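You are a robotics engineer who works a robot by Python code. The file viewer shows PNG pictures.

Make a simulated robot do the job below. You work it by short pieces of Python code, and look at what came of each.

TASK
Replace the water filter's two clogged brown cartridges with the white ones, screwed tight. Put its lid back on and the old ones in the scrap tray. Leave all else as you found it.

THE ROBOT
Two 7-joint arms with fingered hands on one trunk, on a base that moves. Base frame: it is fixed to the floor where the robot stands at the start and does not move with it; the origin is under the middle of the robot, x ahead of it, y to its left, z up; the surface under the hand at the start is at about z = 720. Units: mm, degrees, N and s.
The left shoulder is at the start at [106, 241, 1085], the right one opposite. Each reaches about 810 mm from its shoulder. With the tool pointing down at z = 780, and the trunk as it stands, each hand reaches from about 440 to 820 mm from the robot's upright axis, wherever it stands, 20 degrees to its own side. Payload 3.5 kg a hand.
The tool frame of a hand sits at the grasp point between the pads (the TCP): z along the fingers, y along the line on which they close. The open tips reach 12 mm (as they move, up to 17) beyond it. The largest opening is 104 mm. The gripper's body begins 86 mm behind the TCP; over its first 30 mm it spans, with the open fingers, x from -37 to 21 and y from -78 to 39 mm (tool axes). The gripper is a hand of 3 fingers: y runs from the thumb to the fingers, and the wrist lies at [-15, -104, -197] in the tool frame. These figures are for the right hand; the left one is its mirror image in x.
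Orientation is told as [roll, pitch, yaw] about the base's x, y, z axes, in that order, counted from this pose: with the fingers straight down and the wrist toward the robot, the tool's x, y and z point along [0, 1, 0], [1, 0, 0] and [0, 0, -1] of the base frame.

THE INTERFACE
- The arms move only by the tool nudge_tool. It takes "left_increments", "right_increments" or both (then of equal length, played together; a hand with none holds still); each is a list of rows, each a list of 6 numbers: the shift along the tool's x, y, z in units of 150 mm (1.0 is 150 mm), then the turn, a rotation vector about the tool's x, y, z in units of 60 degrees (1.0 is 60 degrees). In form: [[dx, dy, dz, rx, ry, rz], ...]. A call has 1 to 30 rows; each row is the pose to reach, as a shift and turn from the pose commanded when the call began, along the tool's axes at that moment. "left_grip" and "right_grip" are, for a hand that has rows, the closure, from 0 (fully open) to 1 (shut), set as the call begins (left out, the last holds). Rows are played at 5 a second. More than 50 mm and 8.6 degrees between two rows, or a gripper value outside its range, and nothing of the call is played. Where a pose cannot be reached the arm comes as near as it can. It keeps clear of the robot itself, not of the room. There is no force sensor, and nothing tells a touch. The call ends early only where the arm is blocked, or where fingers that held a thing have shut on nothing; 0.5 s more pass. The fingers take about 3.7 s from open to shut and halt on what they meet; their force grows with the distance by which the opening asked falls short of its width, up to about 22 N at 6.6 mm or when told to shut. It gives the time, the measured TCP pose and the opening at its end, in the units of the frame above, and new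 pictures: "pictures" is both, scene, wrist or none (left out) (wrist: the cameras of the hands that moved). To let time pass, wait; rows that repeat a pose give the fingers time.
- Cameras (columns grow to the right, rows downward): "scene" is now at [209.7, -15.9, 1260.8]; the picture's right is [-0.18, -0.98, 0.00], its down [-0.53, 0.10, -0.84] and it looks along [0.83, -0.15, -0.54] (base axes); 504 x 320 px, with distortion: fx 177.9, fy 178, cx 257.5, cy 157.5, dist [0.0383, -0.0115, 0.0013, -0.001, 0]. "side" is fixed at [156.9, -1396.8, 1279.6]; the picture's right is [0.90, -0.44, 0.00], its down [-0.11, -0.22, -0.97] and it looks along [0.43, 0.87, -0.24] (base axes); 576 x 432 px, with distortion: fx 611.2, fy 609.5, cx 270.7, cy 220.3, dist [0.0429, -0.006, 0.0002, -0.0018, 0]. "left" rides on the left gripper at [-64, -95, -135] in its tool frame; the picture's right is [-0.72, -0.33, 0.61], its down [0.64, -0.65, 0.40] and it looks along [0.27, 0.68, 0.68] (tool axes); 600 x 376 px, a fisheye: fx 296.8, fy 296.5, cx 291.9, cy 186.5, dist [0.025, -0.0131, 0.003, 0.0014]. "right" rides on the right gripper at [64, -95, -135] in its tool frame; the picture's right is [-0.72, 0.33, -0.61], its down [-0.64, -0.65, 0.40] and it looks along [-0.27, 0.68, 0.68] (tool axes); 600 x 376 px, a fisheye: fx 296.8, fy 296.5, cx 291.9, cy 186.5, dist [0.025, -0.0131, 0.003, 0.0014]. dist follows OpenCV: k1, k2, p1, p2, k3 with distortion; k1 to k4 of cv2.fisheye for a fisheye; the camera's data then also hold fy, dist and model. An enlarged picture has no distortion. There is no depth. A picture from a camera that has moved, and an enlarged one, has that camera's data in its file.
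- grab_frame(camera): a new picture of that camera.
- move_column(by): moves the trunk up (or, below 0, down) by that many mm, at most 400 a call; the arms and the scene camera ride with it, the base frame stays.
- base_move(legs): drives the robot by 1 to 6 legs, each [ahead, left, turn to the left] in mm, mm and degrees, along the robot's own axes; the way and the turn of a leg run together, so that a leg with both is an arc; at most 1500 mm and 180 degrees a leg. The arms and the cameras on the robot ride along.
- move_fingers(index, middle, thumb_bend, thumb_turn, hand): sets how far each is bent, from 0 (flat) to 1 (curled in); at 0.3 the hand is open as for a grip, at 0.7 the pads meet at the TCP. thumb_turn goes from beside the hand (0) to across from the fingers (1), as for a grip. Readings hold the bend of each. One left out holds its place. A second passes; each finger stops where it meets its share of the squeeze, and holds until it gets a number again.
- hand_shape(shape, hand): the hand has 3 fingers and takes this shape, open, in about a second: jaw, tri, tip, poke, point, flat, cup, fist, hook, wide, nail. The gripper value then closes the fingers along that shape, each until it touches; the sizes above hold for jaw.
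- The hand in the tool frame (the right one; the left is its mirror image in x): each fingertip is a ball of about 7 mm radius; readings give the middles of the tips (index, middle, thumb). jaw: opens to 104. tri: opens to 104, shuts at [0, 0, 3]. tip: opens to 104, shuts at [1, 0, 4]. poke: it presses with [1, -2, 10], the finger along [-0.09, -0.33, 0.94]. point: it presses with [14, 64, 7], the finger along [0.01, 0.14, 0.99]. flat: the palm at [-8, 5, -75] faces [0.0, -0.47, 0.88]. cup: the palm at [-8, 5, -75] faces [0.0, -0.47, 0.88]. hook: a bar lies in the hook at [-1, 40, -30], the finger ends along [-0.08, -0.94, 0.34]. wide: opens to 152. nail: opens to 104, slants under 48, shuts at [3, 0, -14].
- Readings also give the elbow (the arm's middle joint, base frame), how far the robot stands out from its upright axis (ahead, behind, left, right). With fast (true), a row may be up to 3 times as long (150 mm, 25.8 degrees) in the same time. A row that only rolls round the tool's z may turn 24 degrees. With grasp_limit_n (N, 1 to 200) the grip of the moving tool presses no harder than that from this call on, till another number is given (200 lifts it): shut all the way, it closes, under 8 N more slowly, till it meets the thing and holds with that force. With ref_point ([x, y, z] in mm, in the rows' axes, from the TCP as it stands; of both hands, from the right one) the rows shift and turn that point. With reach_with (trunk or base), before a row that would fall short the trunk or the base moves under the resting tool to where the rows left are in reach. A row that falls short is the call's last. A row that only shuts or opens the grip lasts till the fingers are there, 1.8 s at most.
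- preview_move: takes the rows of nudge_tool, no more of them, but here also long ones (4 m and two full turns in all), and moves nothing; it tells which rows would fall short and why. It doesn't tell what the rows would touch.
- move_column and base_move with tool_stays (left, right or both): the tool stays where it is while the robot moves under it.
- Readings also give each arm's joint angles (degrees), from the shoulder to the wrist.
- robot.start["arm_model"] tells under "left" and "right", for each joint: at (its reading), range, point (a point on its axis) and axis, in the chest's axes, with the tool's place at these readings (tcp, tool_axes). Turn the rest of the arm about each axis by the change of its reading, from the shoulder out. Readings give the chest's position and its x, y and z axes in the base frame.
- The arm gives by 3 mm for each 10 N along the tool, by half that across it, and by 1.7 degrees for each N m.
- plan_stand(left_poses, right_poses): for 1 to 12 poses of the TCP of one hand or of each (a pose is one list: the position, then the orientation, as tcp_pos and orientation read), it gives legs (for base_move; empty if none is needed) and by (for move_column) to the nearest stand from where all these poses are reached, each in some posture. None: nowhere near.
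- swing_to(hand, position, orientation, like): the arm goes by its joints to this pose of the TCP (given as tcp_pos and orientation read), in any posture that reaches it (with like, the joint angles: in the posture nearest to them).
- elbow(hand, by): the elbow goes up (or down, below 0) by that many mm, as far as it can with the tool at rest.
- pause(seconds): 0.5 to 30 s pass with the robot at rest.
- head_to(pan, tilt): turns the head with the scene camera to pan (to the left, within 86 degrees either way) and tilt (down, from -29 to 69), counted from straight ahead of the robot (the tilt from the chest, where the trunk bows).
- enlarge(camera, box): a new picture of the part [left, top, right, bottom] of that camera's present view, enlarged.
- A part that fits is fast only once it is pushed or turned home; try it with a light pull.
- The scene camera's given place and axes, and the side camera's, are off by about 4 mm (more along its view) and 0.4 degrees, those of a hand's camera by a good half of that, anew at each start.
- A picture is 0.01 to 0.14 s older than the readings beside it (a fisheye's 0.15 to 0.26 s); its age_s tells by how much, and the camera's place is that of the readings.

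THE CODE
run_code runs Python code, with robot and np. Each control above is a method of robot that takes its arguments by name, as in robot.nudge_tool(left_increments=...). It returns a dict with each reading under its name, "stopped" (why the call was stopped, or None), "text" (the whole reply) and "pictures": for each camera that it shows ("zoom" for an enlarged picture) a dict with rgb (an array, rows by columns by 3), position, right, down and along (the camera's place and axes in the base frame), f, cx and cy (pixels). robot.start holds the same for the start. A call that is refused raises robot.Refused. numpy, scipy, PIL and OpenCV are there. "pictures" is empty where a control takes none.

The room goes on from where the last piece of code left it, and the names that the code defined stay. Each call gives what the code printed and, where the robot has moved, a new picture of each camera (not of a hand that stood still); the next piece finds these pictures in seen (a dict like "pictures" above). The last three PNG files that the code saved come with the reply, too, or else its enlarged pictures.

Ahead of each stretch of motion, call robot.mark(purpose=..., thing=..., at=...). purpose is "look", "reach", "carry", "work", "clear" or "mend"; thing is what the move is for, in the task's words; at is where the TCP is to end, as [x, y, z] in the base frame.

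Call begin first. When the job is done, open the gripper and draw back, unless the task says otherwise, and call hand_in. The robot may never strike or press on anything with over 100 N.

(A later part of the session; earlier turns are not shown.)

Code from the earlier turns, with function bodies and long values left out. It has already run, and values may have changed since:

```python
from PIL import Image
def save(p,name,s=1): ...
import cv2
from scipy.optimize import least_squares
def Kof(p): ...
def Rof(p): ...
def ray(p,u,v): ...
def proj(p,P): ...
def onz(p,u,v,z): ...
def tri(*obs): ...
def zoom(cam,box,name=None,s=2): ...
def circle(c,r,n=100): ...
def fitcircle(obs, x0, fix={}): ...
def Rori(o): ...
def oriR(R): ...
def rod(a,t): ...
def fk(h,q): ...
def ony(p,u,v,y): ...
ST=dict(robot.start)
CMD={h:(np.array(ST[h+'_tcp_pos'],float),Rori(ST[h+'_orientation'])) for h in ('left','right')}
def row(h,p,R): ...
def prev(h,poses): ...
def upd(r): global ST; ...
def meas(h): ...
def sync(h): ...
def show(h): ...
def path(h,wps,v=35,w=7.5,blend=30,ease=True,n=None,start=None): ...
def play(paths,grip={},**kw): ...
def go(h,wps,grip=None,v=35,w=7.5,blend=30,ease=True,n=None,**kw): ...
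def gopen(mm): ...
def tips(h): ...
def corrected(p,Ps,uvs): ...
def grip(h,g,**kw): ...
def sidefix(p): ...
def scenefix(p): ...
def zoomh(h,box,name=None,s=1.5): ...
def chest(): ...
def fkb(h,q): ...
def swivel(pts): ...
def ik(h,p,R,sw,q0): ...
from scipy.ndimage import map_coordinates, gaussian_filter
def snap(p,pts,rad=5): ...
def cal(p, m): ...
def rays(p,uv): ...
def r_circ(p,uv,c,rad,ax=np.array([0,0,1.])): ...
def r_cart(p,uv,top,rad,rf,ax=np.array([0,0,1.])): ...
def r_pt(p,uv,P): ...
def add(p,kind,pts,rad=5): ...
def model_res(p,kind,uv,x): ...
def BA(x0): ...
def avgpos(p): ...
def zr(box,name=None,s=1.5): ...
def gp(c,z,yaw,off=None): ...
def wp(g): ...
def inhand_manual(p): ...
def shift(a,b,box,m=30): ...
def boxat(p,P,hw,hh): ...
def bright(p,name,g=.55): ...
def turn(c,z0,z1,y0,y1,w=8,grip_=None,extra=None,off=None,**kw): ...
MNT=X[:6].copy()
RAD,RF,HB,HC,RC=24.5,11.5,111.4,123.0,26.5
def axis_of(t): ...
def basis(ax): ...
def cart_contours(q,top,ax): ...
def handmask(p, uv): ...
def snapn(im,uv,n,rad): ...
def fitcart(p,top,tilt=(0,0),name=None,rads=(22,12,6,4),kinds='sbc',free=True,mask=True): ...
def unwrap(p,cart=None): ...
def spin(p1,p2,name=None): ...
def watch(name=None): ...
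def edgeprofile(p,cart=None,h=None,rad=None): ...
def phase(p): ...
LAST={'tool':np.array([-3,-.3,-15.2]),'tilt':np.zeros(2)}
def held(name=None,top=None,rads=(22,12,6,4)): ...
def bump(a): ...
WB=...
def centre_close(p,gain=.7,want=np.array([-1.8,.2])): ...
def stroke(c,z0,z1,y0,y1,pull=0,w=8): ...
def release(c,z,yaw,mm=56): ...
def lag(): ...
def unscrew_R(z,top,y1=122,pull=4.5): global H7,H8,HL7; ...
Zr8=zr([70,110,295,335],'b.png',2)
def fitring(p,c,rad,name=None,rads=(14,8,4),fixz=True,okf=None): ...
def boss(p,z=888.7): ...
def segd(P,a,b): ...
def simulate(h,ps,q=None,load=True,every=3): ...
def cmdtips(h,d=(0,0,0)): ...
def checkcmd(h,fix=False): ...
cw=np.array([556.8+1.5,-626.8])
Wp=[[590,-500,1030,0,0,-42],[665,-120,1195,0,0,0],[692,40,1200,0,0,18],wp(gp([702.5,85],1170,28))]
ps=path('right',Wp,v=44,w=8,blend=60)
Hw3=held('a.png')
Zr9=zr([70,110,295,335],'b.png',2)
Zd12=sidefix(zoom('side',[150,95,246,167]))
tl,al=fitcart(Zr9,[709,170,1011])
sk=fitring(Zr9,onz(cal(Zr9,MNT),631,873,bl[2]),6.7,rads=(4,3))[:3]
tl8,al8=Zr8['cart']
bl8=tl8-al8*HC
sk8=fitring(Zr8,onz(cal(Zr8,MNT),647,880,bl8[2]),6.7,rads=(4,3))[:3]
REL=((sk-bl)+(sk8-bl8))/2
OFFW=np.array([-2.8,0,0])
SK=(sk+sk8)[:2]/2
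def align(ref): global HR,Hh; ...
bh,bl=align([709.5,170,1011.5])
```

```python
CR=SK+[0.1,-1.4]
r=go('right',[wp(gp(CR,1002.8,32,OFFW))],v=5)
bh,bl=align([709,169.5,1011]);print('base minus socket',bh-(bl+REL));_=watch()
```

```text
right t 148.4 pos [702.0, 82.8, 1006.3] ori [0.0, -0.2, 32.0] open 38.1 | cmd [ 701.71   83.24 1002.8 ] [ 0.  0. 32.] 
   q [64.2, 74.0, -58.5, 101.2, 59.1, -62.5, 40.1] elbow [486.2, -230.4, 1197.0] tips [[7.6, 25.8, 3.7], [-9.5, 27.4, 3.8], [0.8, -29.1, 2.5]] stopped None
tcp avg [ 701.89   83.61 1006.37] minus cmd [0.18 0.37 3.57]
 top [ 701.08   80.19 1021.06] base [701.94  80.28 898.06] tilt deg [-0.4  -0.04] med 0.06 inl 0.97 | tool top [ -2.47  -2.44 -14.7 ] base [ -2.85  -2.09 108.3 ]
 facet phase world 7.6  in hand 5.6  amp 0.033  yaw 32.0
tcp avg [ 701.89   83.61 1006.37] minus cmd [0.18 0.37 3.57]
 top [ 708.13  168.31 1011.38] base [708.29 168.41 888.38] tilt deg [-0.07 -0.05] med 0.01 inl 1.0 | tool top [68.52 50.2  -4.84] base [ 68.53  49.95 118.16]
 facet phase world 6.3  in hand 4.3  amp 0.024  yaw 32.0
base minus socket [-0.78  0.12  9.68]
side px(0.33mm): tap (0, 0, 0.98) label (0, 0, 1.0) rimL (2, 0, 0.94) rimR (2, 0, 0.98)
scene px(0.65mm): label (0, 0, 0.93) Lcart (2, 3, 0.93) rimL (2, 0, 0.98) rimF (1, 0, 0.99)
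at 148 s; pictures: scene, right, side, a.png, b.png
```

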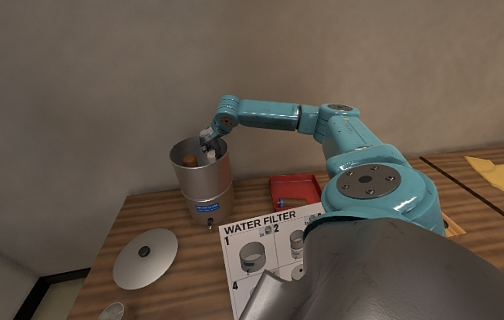

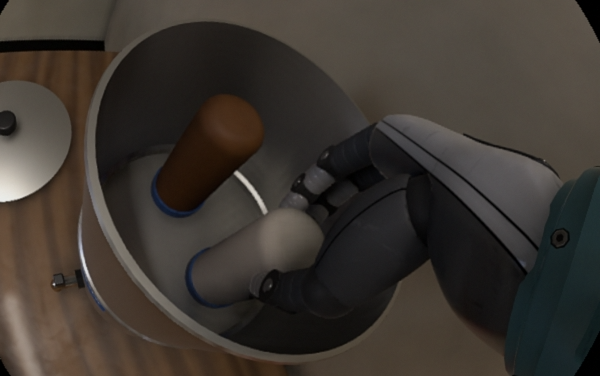

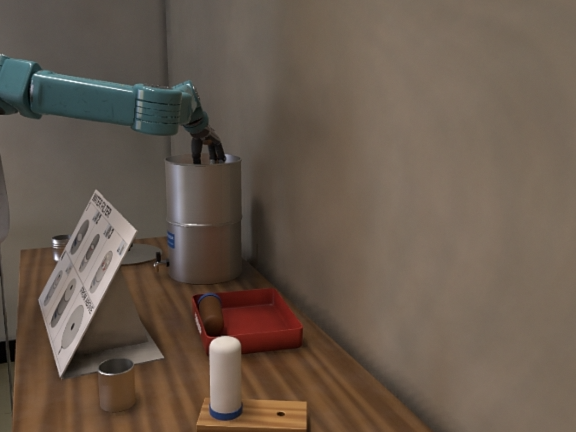

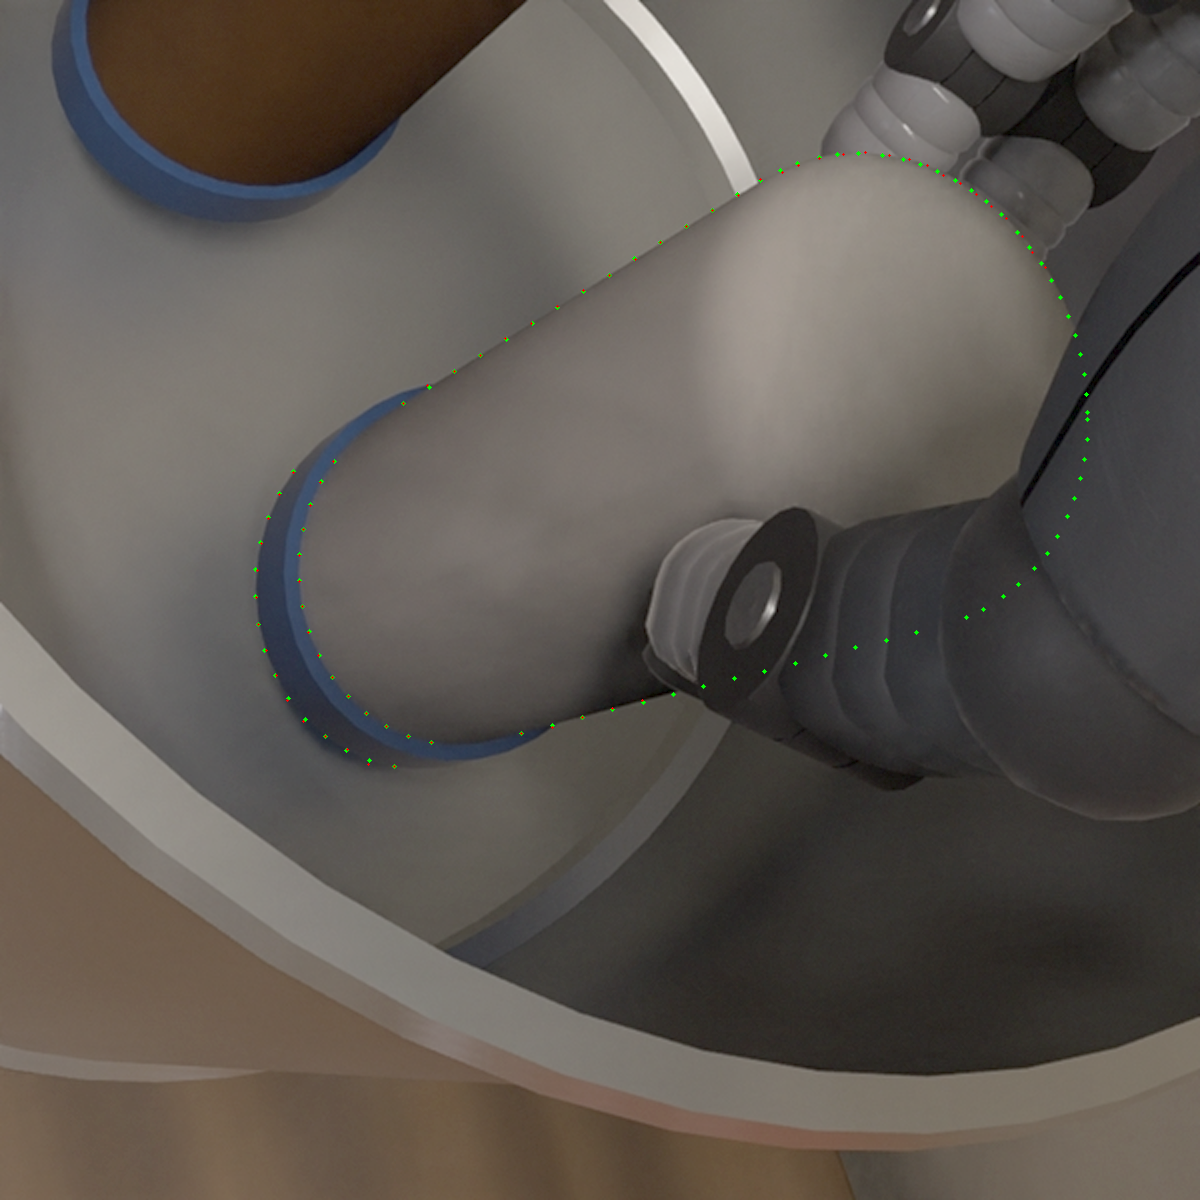

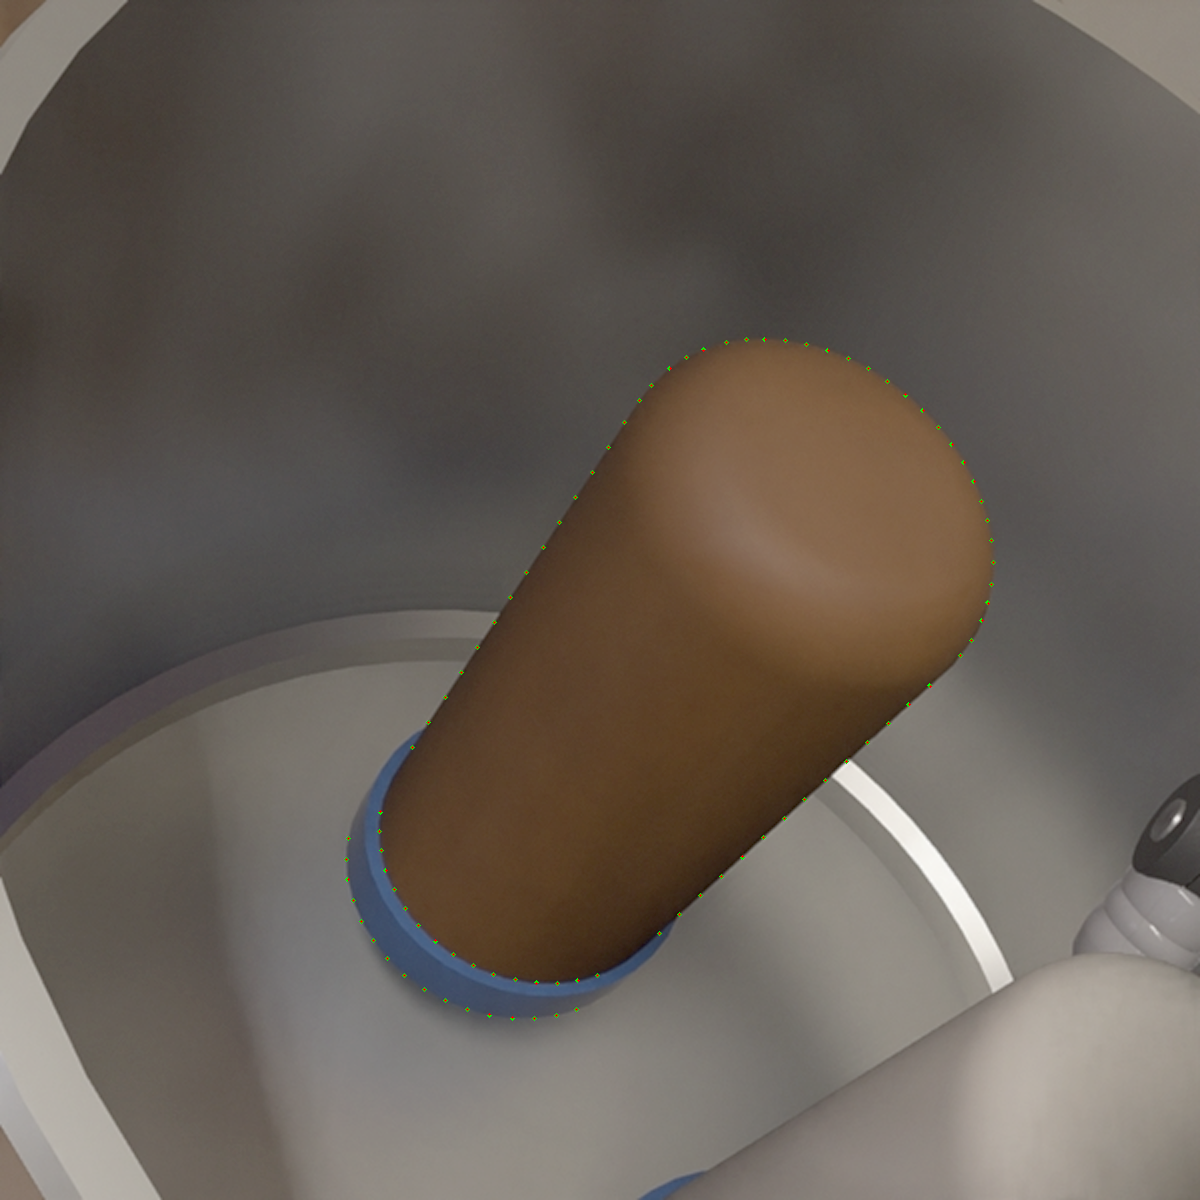

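```python
robot.mark(purpose='work',thing='first white cartridge',at=[701,83,997])
offi=np.array([-2.6,-1.8,0]);ci=(CMD['right'][0]+CMD['right'][1]@offi)[:2]
r=turn(ci,1002.8,1003.2,32,-11,w=7,off=offi)
bh,bl=align([709,169.5,1011]);print('base minus socket',bh-(bl+REL))
r=play({'right':[gp(ci,z,-11,offi) for z in (1006,1008.3,1009.3)]})
bh,bl=align([709,169.5,1011]);print('base minus socket',bh-(bl+REL));_=watch()
import os
for f in ('a.png','b.png'): os.remove(f)
Image.fromarray(Hh['rgb'][::3,::3]).save('s.png')
```

```text
right t 150.4 pos [704.6, 83.1, 1006.8] ori [0.1, 0.2, -10.6] open 38.2 | cmd [ 703.83   82.29 1003.2 ] [  0.   0. -11.] 
   q [69.6, 62.8, -61.9, 100.3, 42.4, -93.1, 83.8] elbow [506.2, -175.6, 1179.0] tips [[5.9, 26.0, 4.2], [-11.5, 27.5, 4.2], [1.5, -29.2, 3.4]] stopped None
tcp avg [ 704.94   83.97 1006.48] minus cmd [1.12 1.68 3.28]
 top [ 702.94   82.43 1021.25] base [703.3   81.75 898.25] tilt deg [-0.17  0.32] med 0.05 inl 1.0 | tool top [ -1.86  -1.74 -14.77] base [ -2.67  -0.82 108.23]
 facet phase world 3.4  in hand 4.0  amp 0.037  yaw -10.6
tcp avg [ 704.94   83.97 1006.48] minus cmd [1.12 1.68 3.28]
 top [ 709.82  170.06 1011.62] base [709.72 169.65 888.62] tilt deg [0.05 0.19] med 0.02 inl 1.0 | tool top [ 85.53 -11.06  -4.95] base [ 84.89 -10.66 118.04]
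 facet phase world 6.2  in hand 6.8  amp 0.032  yaw -10.6
base minus socket [-0.85  0.35  9.63]
right t 151.2 pos [704.0, 82.9, 1007.3] ori [-0.1, 0.4, -10.7] open 38.1 | cmd [ 703.83   82.29 1009.3 ] [  0.   0. -11.] 
   q [69.7, 62.8, -61.9, 100.5, 42.6, -93.6, 83.7] elbow [506.2, -175.6, 1179.0] tips [[5.0, 26.5, 4.4], [-11.5, 27.5, 4.2], [1.5, -29.2, 3.4]] stopped None
tcp avg [ 704.1    83.61 1007.18] minus cmd [ 0.27  1.32 -2.12]
 top [ 701.97   81.83 1021.76] base [702.46  81.39 898.77] tilt deg [-0.22  0.21] med 0.04 inl 0.99 | tool top [ -2.16  -1.86 -14.57] base [ -2.3   -0.44 108.42]
 facet phase world 1.9  in hand 2.6  amp 0.013  yaw -10.7
tcp avg [ 704.1    83.61 1007.18] minus cmd [ 0.27  1.32 -2.12]
 top [ 708.87  169.44 1012.24] base [708.89 169.29 889.24] tilt deg [-0.01  0.07] med 0.01 inl 1.0 | tool top [ 85.21 -11.29  -5.14] base [ 85.28 -10.38 117.86]
 facet phase world 5.8  in hand 6.5  amp 0.037  yaw -10.7
base minus socket [-0.87  0.35  9.52]
side px(0.33mm): tap (0, 0, 0.99) label (0, 0, 1.0) rimL (1, 1, 0.97) rimR (2, 0, 0.98)
scene px(0.65mm): label (0, 0, 0.97) Lcart (3, 1, 0.94) rimL (4, -2, 0.98) rimF (1, -1, 0.97)
at 151 s; pictures: scene, right, side, s.png
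```

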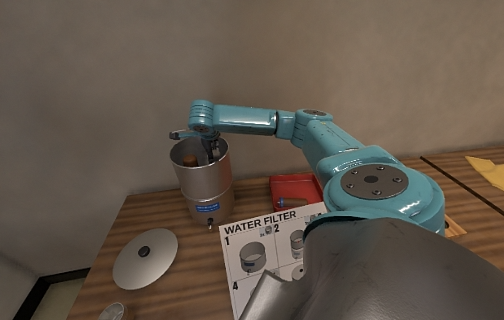

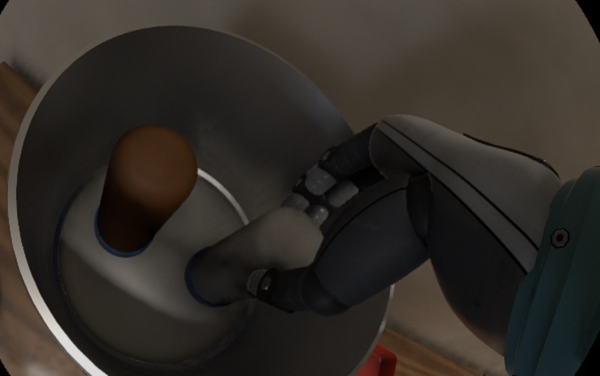

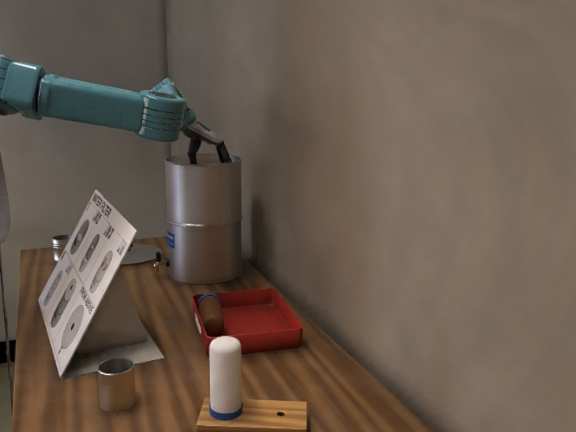

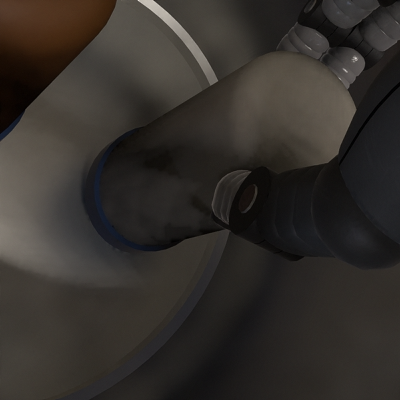

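```python
import io,contextlib
def quiet(f,*a,**k):
    b=io.StringIO()
    with contextlib.redirect_stdout(b): r=f(*a,**k)
    if 'STOPPED' in b.getvalue(): print(b.getvalue());raise RuntimeError('stopped')
    return r
def status(ref,top=None,tag=''):
    global Hh,HR
    Hh=quiet(held,None,top);t,R=Hh['tcp']
    F=dict(robot.grab_frame(camera='right')['pictures']['right']);u,v=proj(F,np.array(ref)-[0,0,45])[0]
    u=np.clip(u,95,505);v=np.clip(v,95,281)
    HR=quiet(zr,[u-95,v-95,u+95,v+95],None,2);tl,al=quiet(fitcart,HR,np.array(ref,float));th,ah=Hh['cart']
    print(tag,'top',th,'rise %.2f'%(th[2]-tl[2]),'tool',LAST['tool'],'phase %.1f ref phase %.1f'%(quiet(phase,Hh),quiet(phase,HR)),'yaw',ST['right_orientation'][2],'lag',t-CMD['right'][0],'ref',tl,'\n    tips',np.array(ST['right_fingertips']).tolist(),'elbow z',ST['right_elbow'][2])
def screw_R(z,y0=122,y1=-10):
    ya=oriR(CMD['right'][1])[2]
    quiet(release,CR,z,ya)
    quiet(turn,CR,z,z,ya,y0,w=WB,extra=lambda a:bump(a)*min(1,(y0-a)/15))
    quiet(grip,'right',1.0)
    quiet(stroke,CR,z,z-(y0-y1)/120,y0,y1)
    status([709,169.5,1011.3]);watch()
CR=np.array([701.9,81.2]);OFF=np.array([-2.2,.3,0])
z=1006.5
for i in range(3):
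    screw_R(z);z-=1.1
Image.fromarray(Hh['rgb'][::3,::3]).save('s.png')
```

```text
top [ 698.62   81.24 1020.43] rise 8.88 tool [ -2.21  -3.15 -15.16] phase 1.4 ref phase 3.6 yaw -9.9 lag [ 0.14 -0.51 -0.12] ref [ 709.18  168.56 1011.55] 
    tips [[6.2, 24.9, 3.8], [-11.3, 25.7, 4.1], [-0.4, -30.3, 3.2]] elbow z 1183.8
side px(0.33mm): tap (-1, 0, 0.95) label (-1, 0, 0.99) rimL (-3, 1, 0.96) rimR (-2, 1, 0.98)
scene px(0.65mm): label (0, 0, 0.97) Lcart (2, 3, 0.95) rimL (2, 0, 0.98) rimF (2, 1, 0.93)
 top [ 700.47   82.01 1019.42] rise 7.25 tool [ -0.76  -2.02 -14.62] phase 0.5 ref phase 5.1 yaw -9.9 lag [ 0.6  -1.01  0.5 ] ref [ 708.68  169.58 1012.17] 
    tips [[7.2, 25.9, 4.3], [-9.7, 26.2, 4.1], [-1.0, -28.5, 2.7]] elbow z 1178.0
side px(0.33mm): tap (-1, 0, 0.96) label (-1, 0, 0.99) rimL (-2, 0, 0.96) rimR (-2, 0, 0.98)
scene px(0.65mm): label (0, 0, 0.98) Lcart (0, 2, 0.95) rimL (0, 0, 0.99) rimF (2, 0, 0.98)
 top [ 699.28   82.7  1017.71] rise 6.29 tool [ -1.26  -2.23 -15.06] phase 9.5 ref phase 5.0 yaw -9.9 lag [-0.3   0.14 -0.55] ref [ 707.4   170.19 1011.41] 
    tips [[6.6, 26.7, 3.4], [-10.9, 26.9, 4.5], [0.0, -29.2, 3.2]] elbow z 1183.1
side px(0.33mm): tap (-1, 0, 0.95) label (-1, 0, 0.99) rimL (-2, 0, 0.96) rimR (-1, 0, 0.98)
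scene px(0.65mm): label (0, 0, 0.97) Lcart (1, 2, 0.95) rimL (1, -1, 0.99) rimF (0, 0, 0.99)
at 182 s; pictures: scene, right, side, s.png
```

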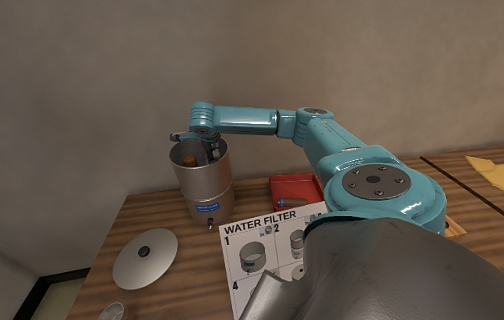

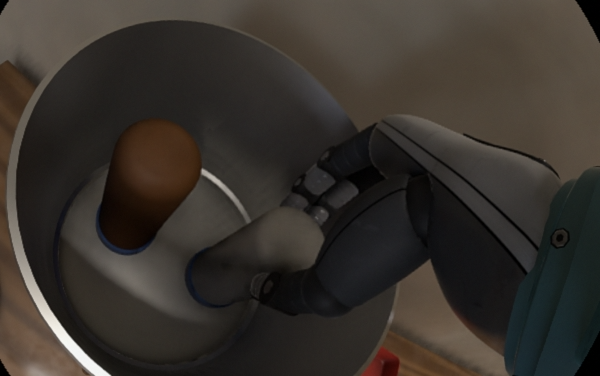

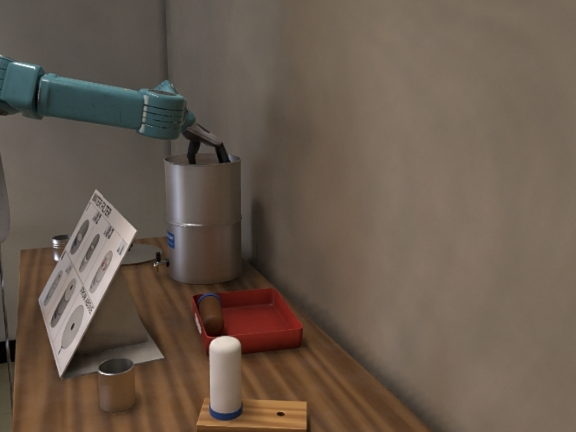

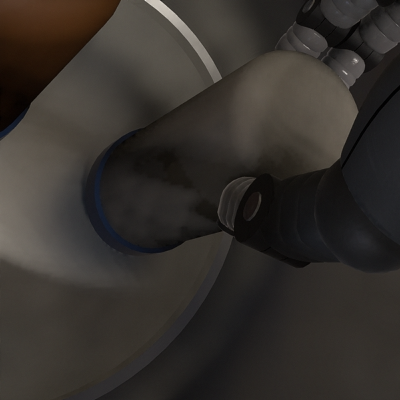

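```python
OFF=np.array([-2.0,0,0]);CR=np.array([701.9,81.3])
for i in range(4):
    screw_R(z);z-=1.1
Image.fromarray(Hh['rgb'][::3,::3]).save('s.png')
```

```text
top [ 700.18   83.09 1017.79] rise 5.28 tool [ -0.38  -1.72 -14.49] phase 8.3 ref phase 4.3 yaw -10.4 lag [-0.25 -0.1   1.21] ref [ 709.47  170.4  1012.51] 
    tips [[5.7, 27.1, 4.0], [-11.2, 26.6, 4.1], [0.3, -29.6, 3.0]] elbow z 1180.9
side px(0.33mm): tap (-1, 0, 0.96) label (-1, 0, 0.99) rimL (-2, 0, 0.96) rimR (-1, 0, 0.98)
scene px(0.65mm): label (0, 1, 0.89) Lcart (0, 3, 0.95) rimL (0, 1, 0.99) rimF (-3, 2, 0.96)
 top [ 700.12   83.09 1016.15] rise 4.11 tool [ -1.75  -2.82 -14.79] phase 5.0 ref phase 4.5 yaw -10.2 lag [0.99 1.09 0.37] ref [ 708.92  170.39 1012.04] 
    tips [[6.1, 26.3, 5.1], [-12.3, 26.5, 4.3], [-1.1, -30.6, 3.3]] elbow z 1186.2
side px(0.33mm): tap (-1, 0, 0.96) label (-1, 0, 0.99) rimL (-2, 0, 0.96) rimR (-1, 0, 0.99)
scene px(0.65mm): label (0, 0, 0.97) Lcart (0, 2, 0.95) rimL (0, 0, 0.99) rimF (0, 0, 0.99)
 top [ 700.22   82.25 1015.11] rise 2.63 tool [ -1.58  -1.91 -14.42] phase 5.2 ref phase 4.6 yaw -10.1 lag [0.2  0.18 0.8 ] ref [ 708.7   169.74 1012.47] 
    tips [[6.7, 25.6, 4.4], [-10.7, 26.8, 4.2], [0.4, -29.4, 2.6]] elbow z 1188.2
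side px(0.33mm): tap (-1, 0, 0.96) label (-1, 0, 0.99) rimL (-2, 0, 0.96) rimR (-1, 0, 0.98)
scene px(0.65mm): label (0, 0, 0.95) Lcart (1, 1, 0.95) rimL (1, -1, 0.99) rimF (-1, 0, 0.99)
 top [ 699.96   82.03 1014.13] rise 1.63 tool [ -1.88  -1.91 -15.09] phase 2.4 ref phase 4.7 yaw -10.1 lag [-0.13  0.29  0.23] ref [ 709.    169.37 1012.5 ] 
    tips [[5.6, 25.6, 4.6], [-12.6, 26.7, 3.8], [0.2, -29.8, 3.5]] elbow z 1187.4
side px(0.33mm): tap (-1, 0, 0.96) label (-1, 0, 0.99) rimL (-2, 0, 0.96) rimR (-1, 0, 0.98)
scene px(0.65mm): label (0, 1, 0.91) Lcart (0, 3, 0.95) rimL (1, 1, 0.99) rimF (-2, 2, 0.93)
at 222 s; pictures: scene, right, side, s.png
```

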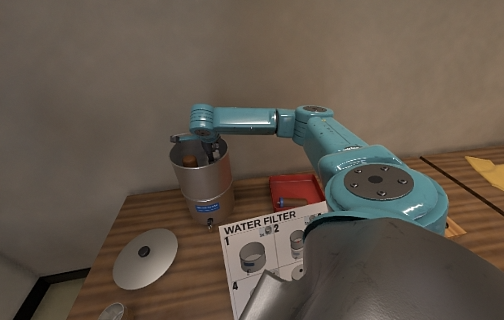

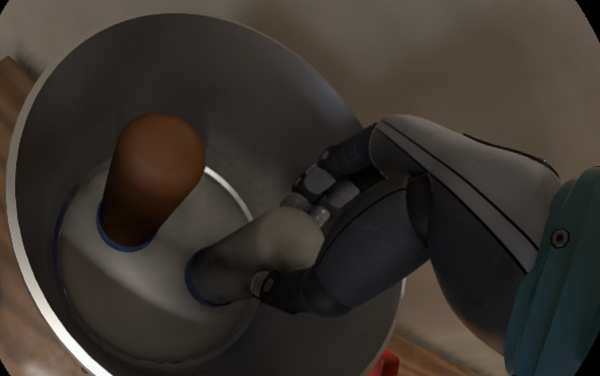

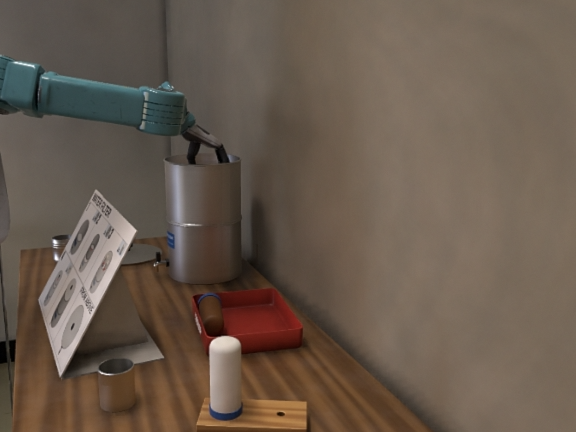

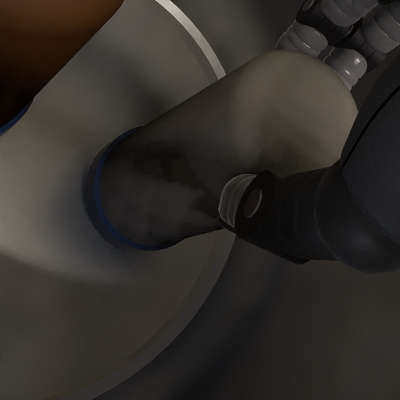

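```python
screw_R(z,122,32);z-=.75
def fine(c,z,y1,ref,w=5):
    y0=oriR(CMD['right'][1])[2];d0=CMD['right'][0]-gp(c,z,y0)[0]
    quiet(turn,c,z,z,y0,y1,w=w,extra=lambda a:d0);status(ref);watch()
fine(CR,z,9,[709,169.5,1011.3])
Image.fromarray(Hh['rgb'][::3,::3]).save('s.png')
```

```text
top [ 699.09   80.8  1013.45] rise 1.05 tool [ -1.43  -2.96 -14.21] phase 5.1 ref phase 5.2 yaw 32.2 lag [0.05 0.63 1.2 ] ref [ 707.12  168.86 1012.39] 
    tips [[6.5, 26.1, 4.6], [-10.6, 26.3, 4.7], [-0.6, -29.7, 3.1]] elbow z 1206.3
side px(0.33mm): tap (-1, 0, 0.95) label (-1, 0, 0.99) rimL (-2, 0, 0.95) rimR (-1, 0, 0.98)
scene px(0.65mm): label (0, 0, 0.97) Lcart (1, 3, 0.93) rimL (2, 0, 0.98) rimF (4, 0, 0.96)
 top [ 700.48   80.95 1012.17] rise 0.52 tool [ -1.86  -2.93 -13.98] phase 6.8 ref phase 4.7 yaw 9.5 lag [1.47 0.02 0.14] ref [ 708.99  168.67 1011.66] 
    tips [[6.9, 24.9, 3.5], [-10.6, 26.3, 4.7], [-3.6, -29.9, 2.9]] elbow z 1197.8
side px(0.33mm): tap (-1, 0, 0.95) label (-1, 0, 0.99) rimL (-1, 0, 0.96) rimR (-1, 0, 0.98)
scene px(0.65mm): label (0, 0, 0.93) Lcart (2, 4, 0.94) rimL (2, 1, 0.99) rimF (2, 1, 0.96)
at 234 s; pictures: scene, right, side, s.png
```

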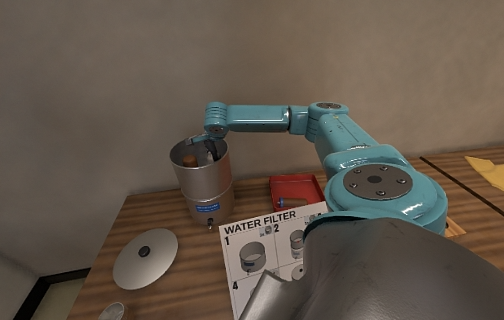

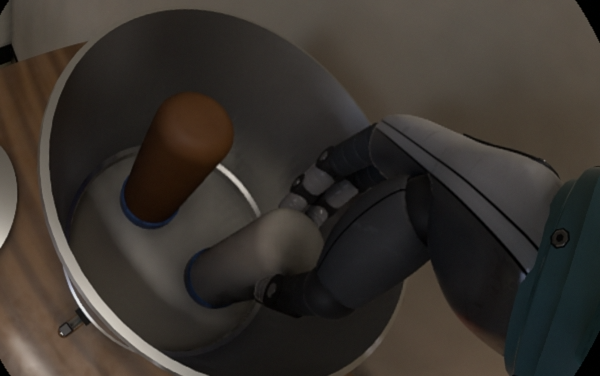

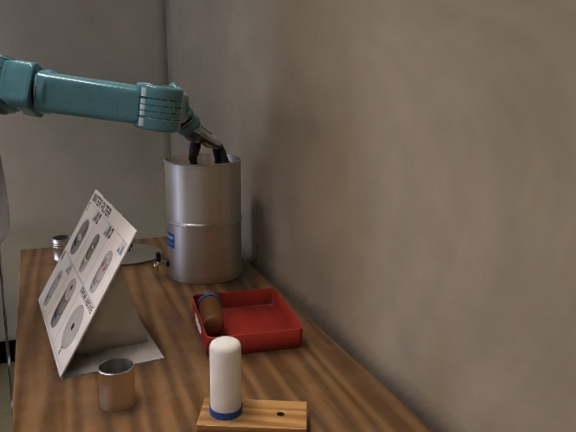

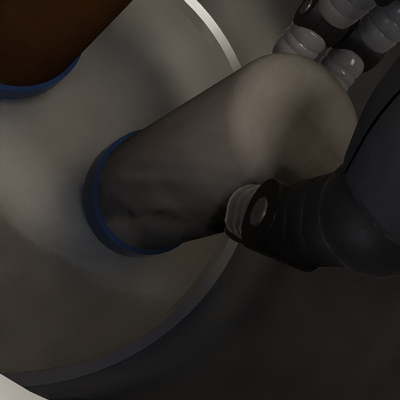

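```python
fine(CR,z,2,[709,169.5,1011.3],w=4)
Image.fromarray(Hh['rgb'][::3,::3]).save('s.png')
fine(CR,z,-10,[709,169.5,1011.3],w=4)
Image.fromarray(Hh['rgb'][::3,::3]).save('s2.png')
```

```text
top [ 699.57   82.23 1013.66] rise 0.56 tool [ -1.67  -2.63 -14.44] phase 9.6 ref phase 4.5 yaw 2.6 lag [0.22 0.72 1.15] ref [ 708.46  169.79 1013.1 ] 
    tips [[6.9, 24.9, 3.5], [-10.6, 26.3, 4.7], [-2.0, -30.2, 2.9]] elbow z 1196.9
side px(0.33mm): tap (-1, 0, 0.95) label (-1, 0, 0.99) rimL (-1, 0, 0.96) rimR (-1, 0, 0.98)
scene px(0.65mm): label (0, 0, 0.91) Lcart (2, 3, 0.95) rimL (2, 1, 0.99) rimF (2, 1, 0.94)
 top [ 699.18   82.24 1012.19] rise 1.54 tool [ -2.    -2.85 -13.92] phase 1.6 ref phase 0.1 yaw -8.8 lag [0.08 0.54 0.23] ref [ 715.87  168.99 1010.66] 
    tips [[7.3, 23.9, 4.3], [-10.6, 26.3, 4.7], [-3.3, -29.4, 2.4]] elbow z 1190.4
side px(0.33mm): tap (-1, 0, 0.95) label (-1, 0, 0.99) rimL (3, 0, 0.94) rimR (4, 0, 0.98)
scene px(0.65mm): label (0, 0, 0.93) Lcart (4, -2, 0.94) rimL (4, -1, 0.99) rimF (5, -2, 0.97)
at 237 s; pictures: scene, right, side, s.png, s2.png
```

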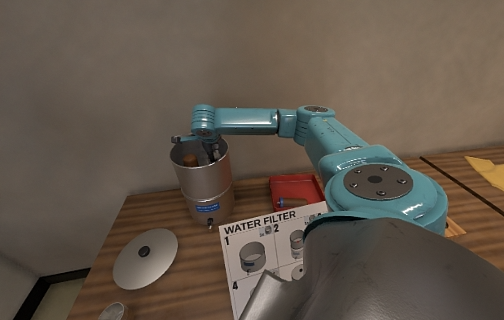

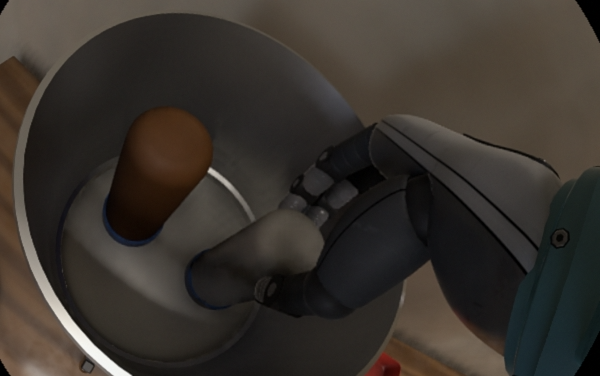

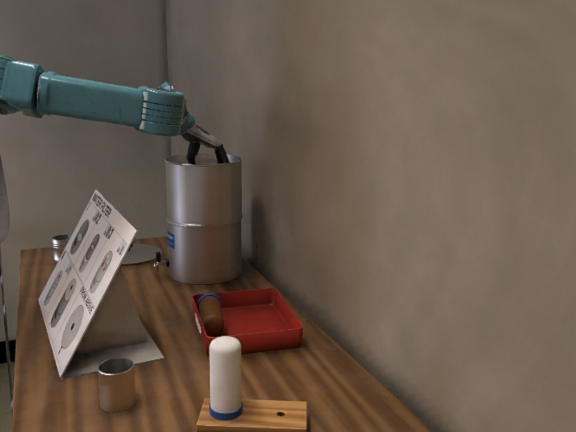

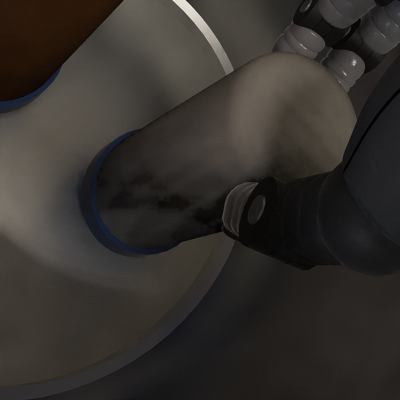

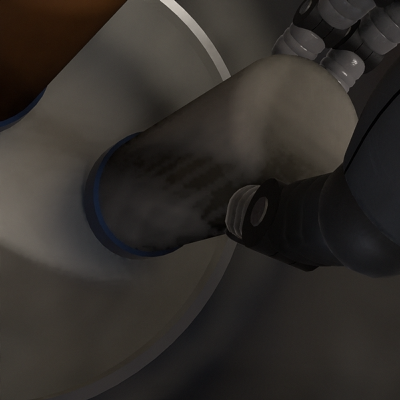

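```python
robot.mark(purpose='clear',thing='first white cartridge',at=[702,86,1030])
a=CMD['right'];r=play({'right':[(a[0],Rori([0,0,y])) for y in (-9,-8.3,-8.1,-8)]},{'right':gopen(57)})
status([713,169.5,1011.3]);_=watch()
def handpts():
    P=[]
    def cyl(y,z,r,x0,x1):
        for x in (x0,(x0+x1)/2,x1):
            for t in np.linspace(0,2*np.pi,12,endpoint=False): P.append([x,y+r*np.cos(t),z+r*np.sin(t)])
    def ball(c,r):
        for t in np.linspace(0,2*np.pi,16,endpoint=False):
            for e in (-.9,-.45,0,.45,.9,1.4): P.append(np.array(c)+r*np.array([np.cos(t)*np.cos(e),np.sin(t)*np.cos(e),np.sin(e)]))
    cyl(56.9,-39.5,8.3,-22.5,-4.5);cyl(49.4,-10,7.3,-20,-4);cyl(45.6,-38.5,7.7,0,18);cyl(43,-13,7,-1,15);cyl(-43.9,-21,8.6,-8,10)
    for z_ in (-30,-38,-46): ball([2.5,-44,z_],9.3)
    ball([4,-44.8,-56.5],11.5);ball([0,-36.5,3.3],7.5);ball([6.3,35.4,4],7);ball([-11,36.5,4],7)
    return np.array(P)
HP=handpts();FC=np.array([705.5,126.0])
def clear(p,R,carts):
    Q=p+HP@R.T;k=Q[:,2]<1044.5;w=(98.7-np.linalg.norm(Q[k,:2]-FC,axis=1)).min() if k.any() else 99;o=[round(w,1)]
    for c in carts:
        a=np.linalg.norm(Q[:,:2]-c[:2],axis=1)-(RAD-RF);b=Q[:,2]-c[2]+RF
        o.append(round((np.hypot(np.maximum(a,0),np.maximum(b,0))+np.minimum(np.maximum(a,b),0)-RF).min(),1))
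    return list(map(float,o))
CLm=HR['cart'][0];CRm=Hh['cart'][0];print('mid',(CLm+CRm)/2)
CL=FC+44.1*(CLm-CRm)[:2]/np.linalg.norm((CLm-CRm)[:2]);print(CL)
for a in (-78,-72,-60,0,15,20,25,30,35): print(a,clear(*gp(CL,998,a),[np.r_[CL,1012],CRm]),clear(*gp(CL,1007,a),[np.r_[CL,1021],CRm]))
print('right one was',[clear(*gp(2*FC-CL,998,a),[]) for a in (-10,83)])
print(robot.preview_move(right_increments=[row('right',*gp(CL,998,a)) for a in (-40,-70,-72,-74,-76,-78,-80,-82)])['text'])
Image.fromarray(Hh['rgb'][::3,::3]).save('s.png')
```

```text
right t 238.1 pos [701.6, 82.8, 997.5] ori [0.2, -0.3, -7.9] open 56.5 | cmd [702.25  83.27 998.05] [ 0.  0. -8.] 
   q [73.0, 64.8, -68.9, 101.5, 43.7, -88.4, 84.7] elbow [505.2, -183.1, 1192.1] tips [[6.2, 34.6, 3.8], [-11.5, 35.8, 4.1], [-0.2, -37.5, 2.7]] stopped None
 top [ 697.36   82.59 1014.1 ] rise 1.06 tool [ -1.87  -4.51 -16.14] phase 1.9 ref phase 0.4 yaw -7.9 lag [-0.06  0.59 -0.06] ref [ 712.8   168.95 1013.04] 
    tips [[6.2, 34.6, 3.8], [-11.5, 35.8, 4.1], [-0.2, -37.5, 2.7]] elbow z 1192.1
side px(0.33mm): tap (-1, 0, 0.95) label (-1, 0, 0.99) rimL (4, 0, 0.95) rimR (4, 0, 0.98)
scene px(0.65mm): label (0, 1, 0.9) Lcart (4, -3, 0.95) rimL (4, -1, 0.99) rimF (2, -1, 0.97)
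mid [ 705.08  125.77 1013.57]
[713.26 169.41]
-78 [1.1, 4.6, 5.8] [1.1, 4.6, 8.8]
-72 [1.6, 4.6, 8.1] [1.6, 4.6, 10.7]
-60 [3.5, 4.6, 16.4] [3.5, 4.6, 18.3]
0 [10.7, 4.6, 59.3] [11.4, 4.6, 59.3]
15 [5.0, 4.6, 49.8] [5.8, 4.6, 49.8]
20 [3.5, 4.6, 46.2] [4.3, 4.6, 46.6]
25 [2.1, 4.6, 42.3] [2.9, 4.6, 43.6]
30 [0.0, 4.6, 38.2] [1.1, 4.6, 40.3]
35 [-1.9, 4.6, 34.3] [-0.8, 4.6, 36.8]
right one was [[7.0], [1.1]]
every row is in reach
right fingertips at the last pose, as now bent (base frame): [[726.0, 136.0, 994.0], [709.0, 133.0, 994.0], [709.0, 207.0, 995.0]]
at 238 s; pictures: scene, right, side, s.png
```

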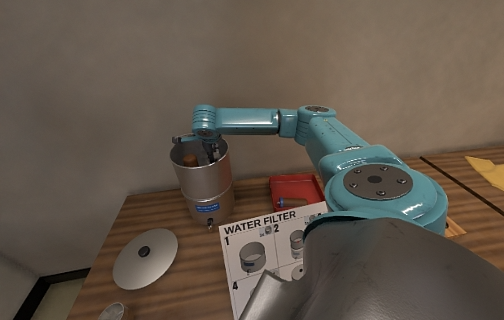

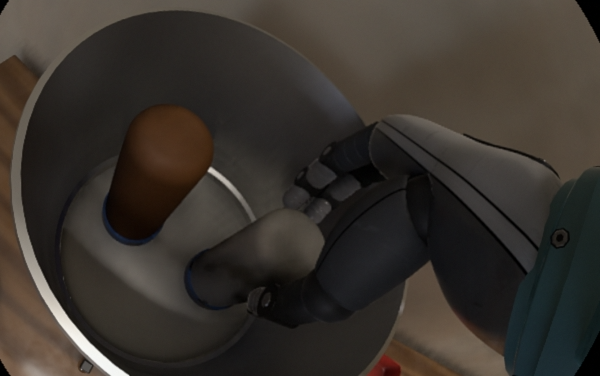

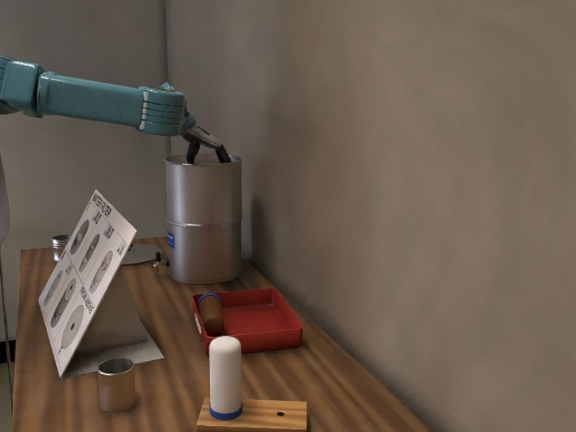

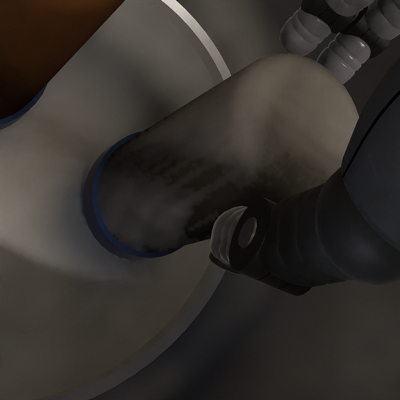

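```python
CL=np.array([713.4,168.6]);OFF=np.array([-2.0,.3,0]);YL0,YL1=-76,25
def bumpL(a): return np.array([-.2,-1.2,0])*(np.exp(-((a+80)/25)**2)+np.exp(-((a-25)/15)**2))
g=gp(CL,998.3,YL0);g=(g[0]+bumpL(YL0),g[1])
Wp=[wp(gp([699,83],1031,-10)),wp(gp(CL+[0,-2],1033,-70)),wp(g)]
ps=path('right',Wp,v=16,w=8,blend=10)
for x in ps: print(x[0].round(0),round(oriR(x[1])[2]),clear(*x,[np.r_[CL,1012],[698,82.3,1012]]),end=' | ')
print();simulate('right',ps,load=False,every=20)
robot.mark(purpose='reach',thing='left-hand brown cartridge',at=g[0].round(1).tolist())
r=play({'right':ps})
def held_top(top,name=None):
    p=zr([160,180,340,360],None,2);t,R=p['tcp'];q=cal(p,MNT);im=gaussian_filter(np.sqrt(p['rgb'].astype(float)+4),(1.2,1.2,0));y=np.array(top,float);up=np.array([0,0,1.])
    for rad in (25,12,6,4):
        C=[c for c in cart_contours(q,y,up) if c[0]=='s'];uv=np.array([c[1] for c in C]);n=np.array([c[2] for c in C])
        o,w=rays(q,uv);Xr=o+w*((1042.5-o[2])/w[:,2])[:,None];ok=(np.linalg.norm(Xr[:,:2]-FC,axis=1)<94)&~handmask(q,uv)
        e=snapn(im,uv[ok],n[ok],rad);s=least_squares(lambda y:np.r_[r_cart(q,e,y,RAD,RF),(y[2]-top[2])*.5],y,loss='cauchy',f_scale=rad*.05);y=s.x
    p['cart']=(y,up);LAST['tool']=R.T@(y-t);print(' top-only',y,'tool',LAST['tool'],'med',np.median(np.abs(s.fun)).round(2))
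    if name:
        I=np.ascontiguousarray((255*(p['rgb']/255.)**.6).astype(np.uint8))
        for c in cart_contours(q,y,up): cv2.circle(I,tuple(int(round(a)) for a in c[1]),3,(0,255,0),-1)
        Image.fromarray(I[::2,::2]).save(name)
    return p
Ht=held_top(np.r_[CL,1012],'a.png');_=watch()
Zs=zoom('scene',[160,125,245,179],'b.png',1.5)
```

```text
[ 702.   84. 1004.] -8 [4.9, 55.8, 1.1] | [ 700.   84. 1016.] -9 [13.5, 56.4, 5.9] | [ 700.   87. 1029.] -10 [15.6, 57.4, 15.0] | [ 701.   96. 1031.] -18 [19.2, 51.0, 16.5] | [ 703.  106. 1032.] -26 [24.7, 38.5, 15.4] | [ 705.  117. 1032.] -33 [31.3, 27.5, 14.9] | [ 707.  128. 1032.] -41 [38.9, 18.6, 15.2] | [ 709.  138. 1032.] -49 [47.0, 13.5, 16.7] | [ 711.  149. 1033.] -56 [36.4, 12.2, 19.6] | [ 714.  159. 1033.] -64 [24.9, 13.9, 24.3] | [ 715.  167. 1029.] -71 [9.1, 13.8, 25.7] | [ 715.  168. 1015.] -73 [3.6, 5.9, 14.6] | [ 715.  168. 1004.] -75 [3.1, 3.6, 7.5] | [715. 168. 998.] -76 [2.9, 3.8, 5.2] | 
0 [ 702.   84. 1004.] q [ 74.  64. -69. 101.  44. -90.  84.] err 0 elb [ 507. -181. 1189.] card 146 filt 7 wall 56
13 [715. 168. 998.] q [  86.   17.  -68.   29.   38. -113.  121.] err 0 elb [ 483.   63. 1200.] card 145 filt -6 wall 78
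right t 241.3 pos [713.5, 168.4, 996.5] ori [-0.1, 0.2, -75.7] open 56.2 | cmd [715.07 168.21 998.3 ] [  0.   0. -76.] 
   q [88.5, 18.7, -78.2, 30.8, 48.5, -111.4, 123.8] elbow [487.2, 60.0, 1208.4] tips [[6.2, 34.6, 3.8], [-11.5, 35.8, 4.1], [-0.8, -36.8, 2.7]] stopped None
tcp avg [714.   168.67 996.39] minus cmd [-1.07  0.46 -1.91]
 top-only [ 714.95  169.41 1011.89] tool [  1.08  -0.54 -15.5 ] med 0.04
side px(0.33mm): tap (-1, 0, 0.95) label (-1, 0, 0.99) rimL (3, 1, 0.96) rimR (4, 0, 0.97)
scene px(0.65mm): label (0, 0, 0.99) Lcart (7, 1, 0.5) rimL (4, -2, 0.79) rimF (2, -2, 0.97)
at 241 s; pictures: scene, right, side, a.png, b.png
```

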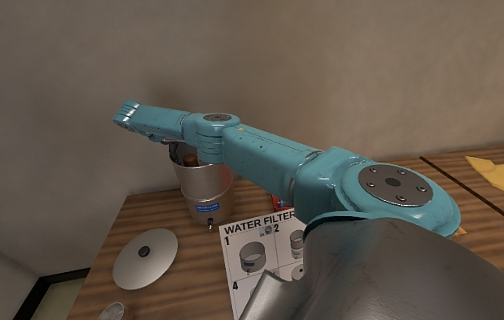

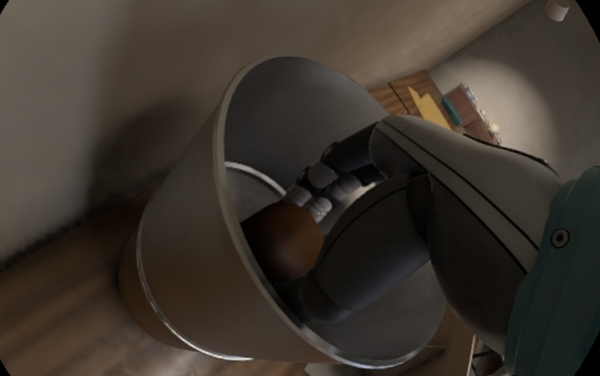

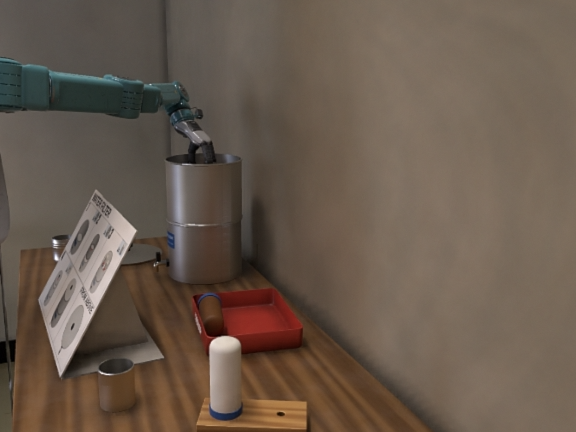

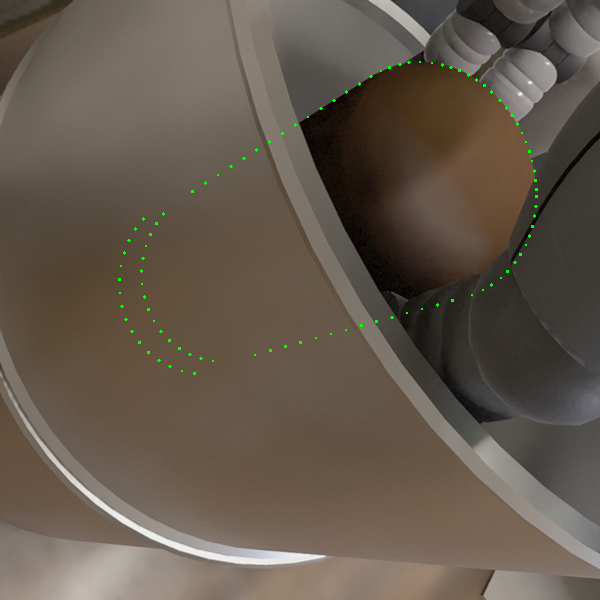

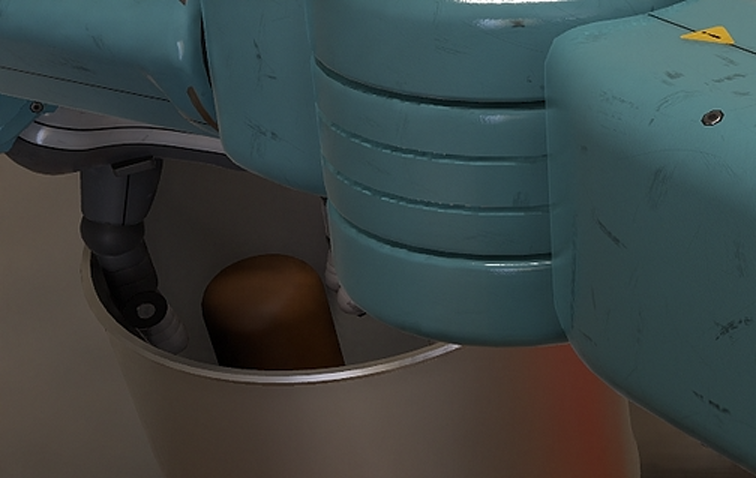

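```python
centre_close(Ht)
robot.mark(purpose='work',thing='left-hand brown cartridge',at=[713,170,1012])
CL=np.array([713.6,168.7])
r=stroke(CL,998.3,998.6,YL0,-40,w=6);_=watch()
if abs(ST['right_orientation'][2]+40)<.8:
    r=stroke(CL,998.6,999.1,-40,YL1)
    H=held('a.png',top=np.r_[CL,1013]);_=watch()
    Image.open('a.png').resize((600,600)).save('a.png')
```

```text
right t 242.6 pos [716.3, 168.9, 995.2] ori [0.0, 0.1, -75.6] open 41.5 | cmd [716.9  169.21 998.3 ] [  0.   0. -76.] 
   q [88.7, 17.8, -78.4, 28.5, 48.3, -110.5, 122.8] elbow [484.9, 62.5, 1205.2] tips [[6.2, 28.5, 3.6], [-11.3, 28.1, 3.7], [-0.7, -28.4, 3.1]] stopped None
right t 244.6 pos [716.0, 170.3, 997.6] ori [0.2, -0.1, -39.9] open 36.8 | cmd [715.23 170.32 998.6 ] [  0.   0. -40.] 
   q [86.3, 37.1, -81.5, 68.9, 47.2, -103.6, 109.2] elbow [520.0, -35.0, 1201.6] tips [[6.3, 27.2, 4.1], [-11.3, 28.1, 3.7], [-0.6, -28.0, 3.5]] stopped None
side px(0.33mm): tap (-1, 0, 0.94) label (-1, 0, 0.99) rimL (4, 0, 0.96) rimR (4, 0, 0.99)
scene px(0.65mm): label (0, 0, 0.97) Lcart (-6, -16, 0.27) rimL (2, -2, 0.95) rimF (3, -3, 0.96)
right t 247.3 pos [713.7, 171.3, 998.1] ori [-0.1, -0.1, 24.8] open 36.8 | cmd [712.48 170.39 999.1 ] [ 0.  0. 25.] 
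   q [84.7, 58.6, -82.0, 90.5, 54.1, -65.4, 56.0] elbow [519.6, -146.9, 1208.6] tips [[7.5, 25.9, 3.8], [-11.5, 27.3, 4.9], [-1.5, -29.4, 3.0]] stopped None
tcp avg [713.35 172.42 998.29] minus cmd [ 0.87  2.03 -0.81]
 top [ 713.55  170.03 1013.3 ] base [713.66 169.95 890.3 ] tilt deg [-0.05  0.04] med 0.01 inl 1.0 | tool top [ -2.28  -0.79 -15.01] base [ -2.18  -0.95 107.99]
 facet phase world 1.8  in hand 7.0  amp 0.038  yaw 24.8
side px(0.33mm): tap (-1, 0, 0.94) label (-1, 0, 0.99) rimL (4, 0, 0.96) rimR (4, 0, 0.99)
scene px(0.65mm): label (0, 0, 0.91) Lcart (-13, -8, 0.26) rimL (2, -3, 0.85) rimF (3, -4, 0.96)
at 247 s; pictures: scene, right, side, a.png
```

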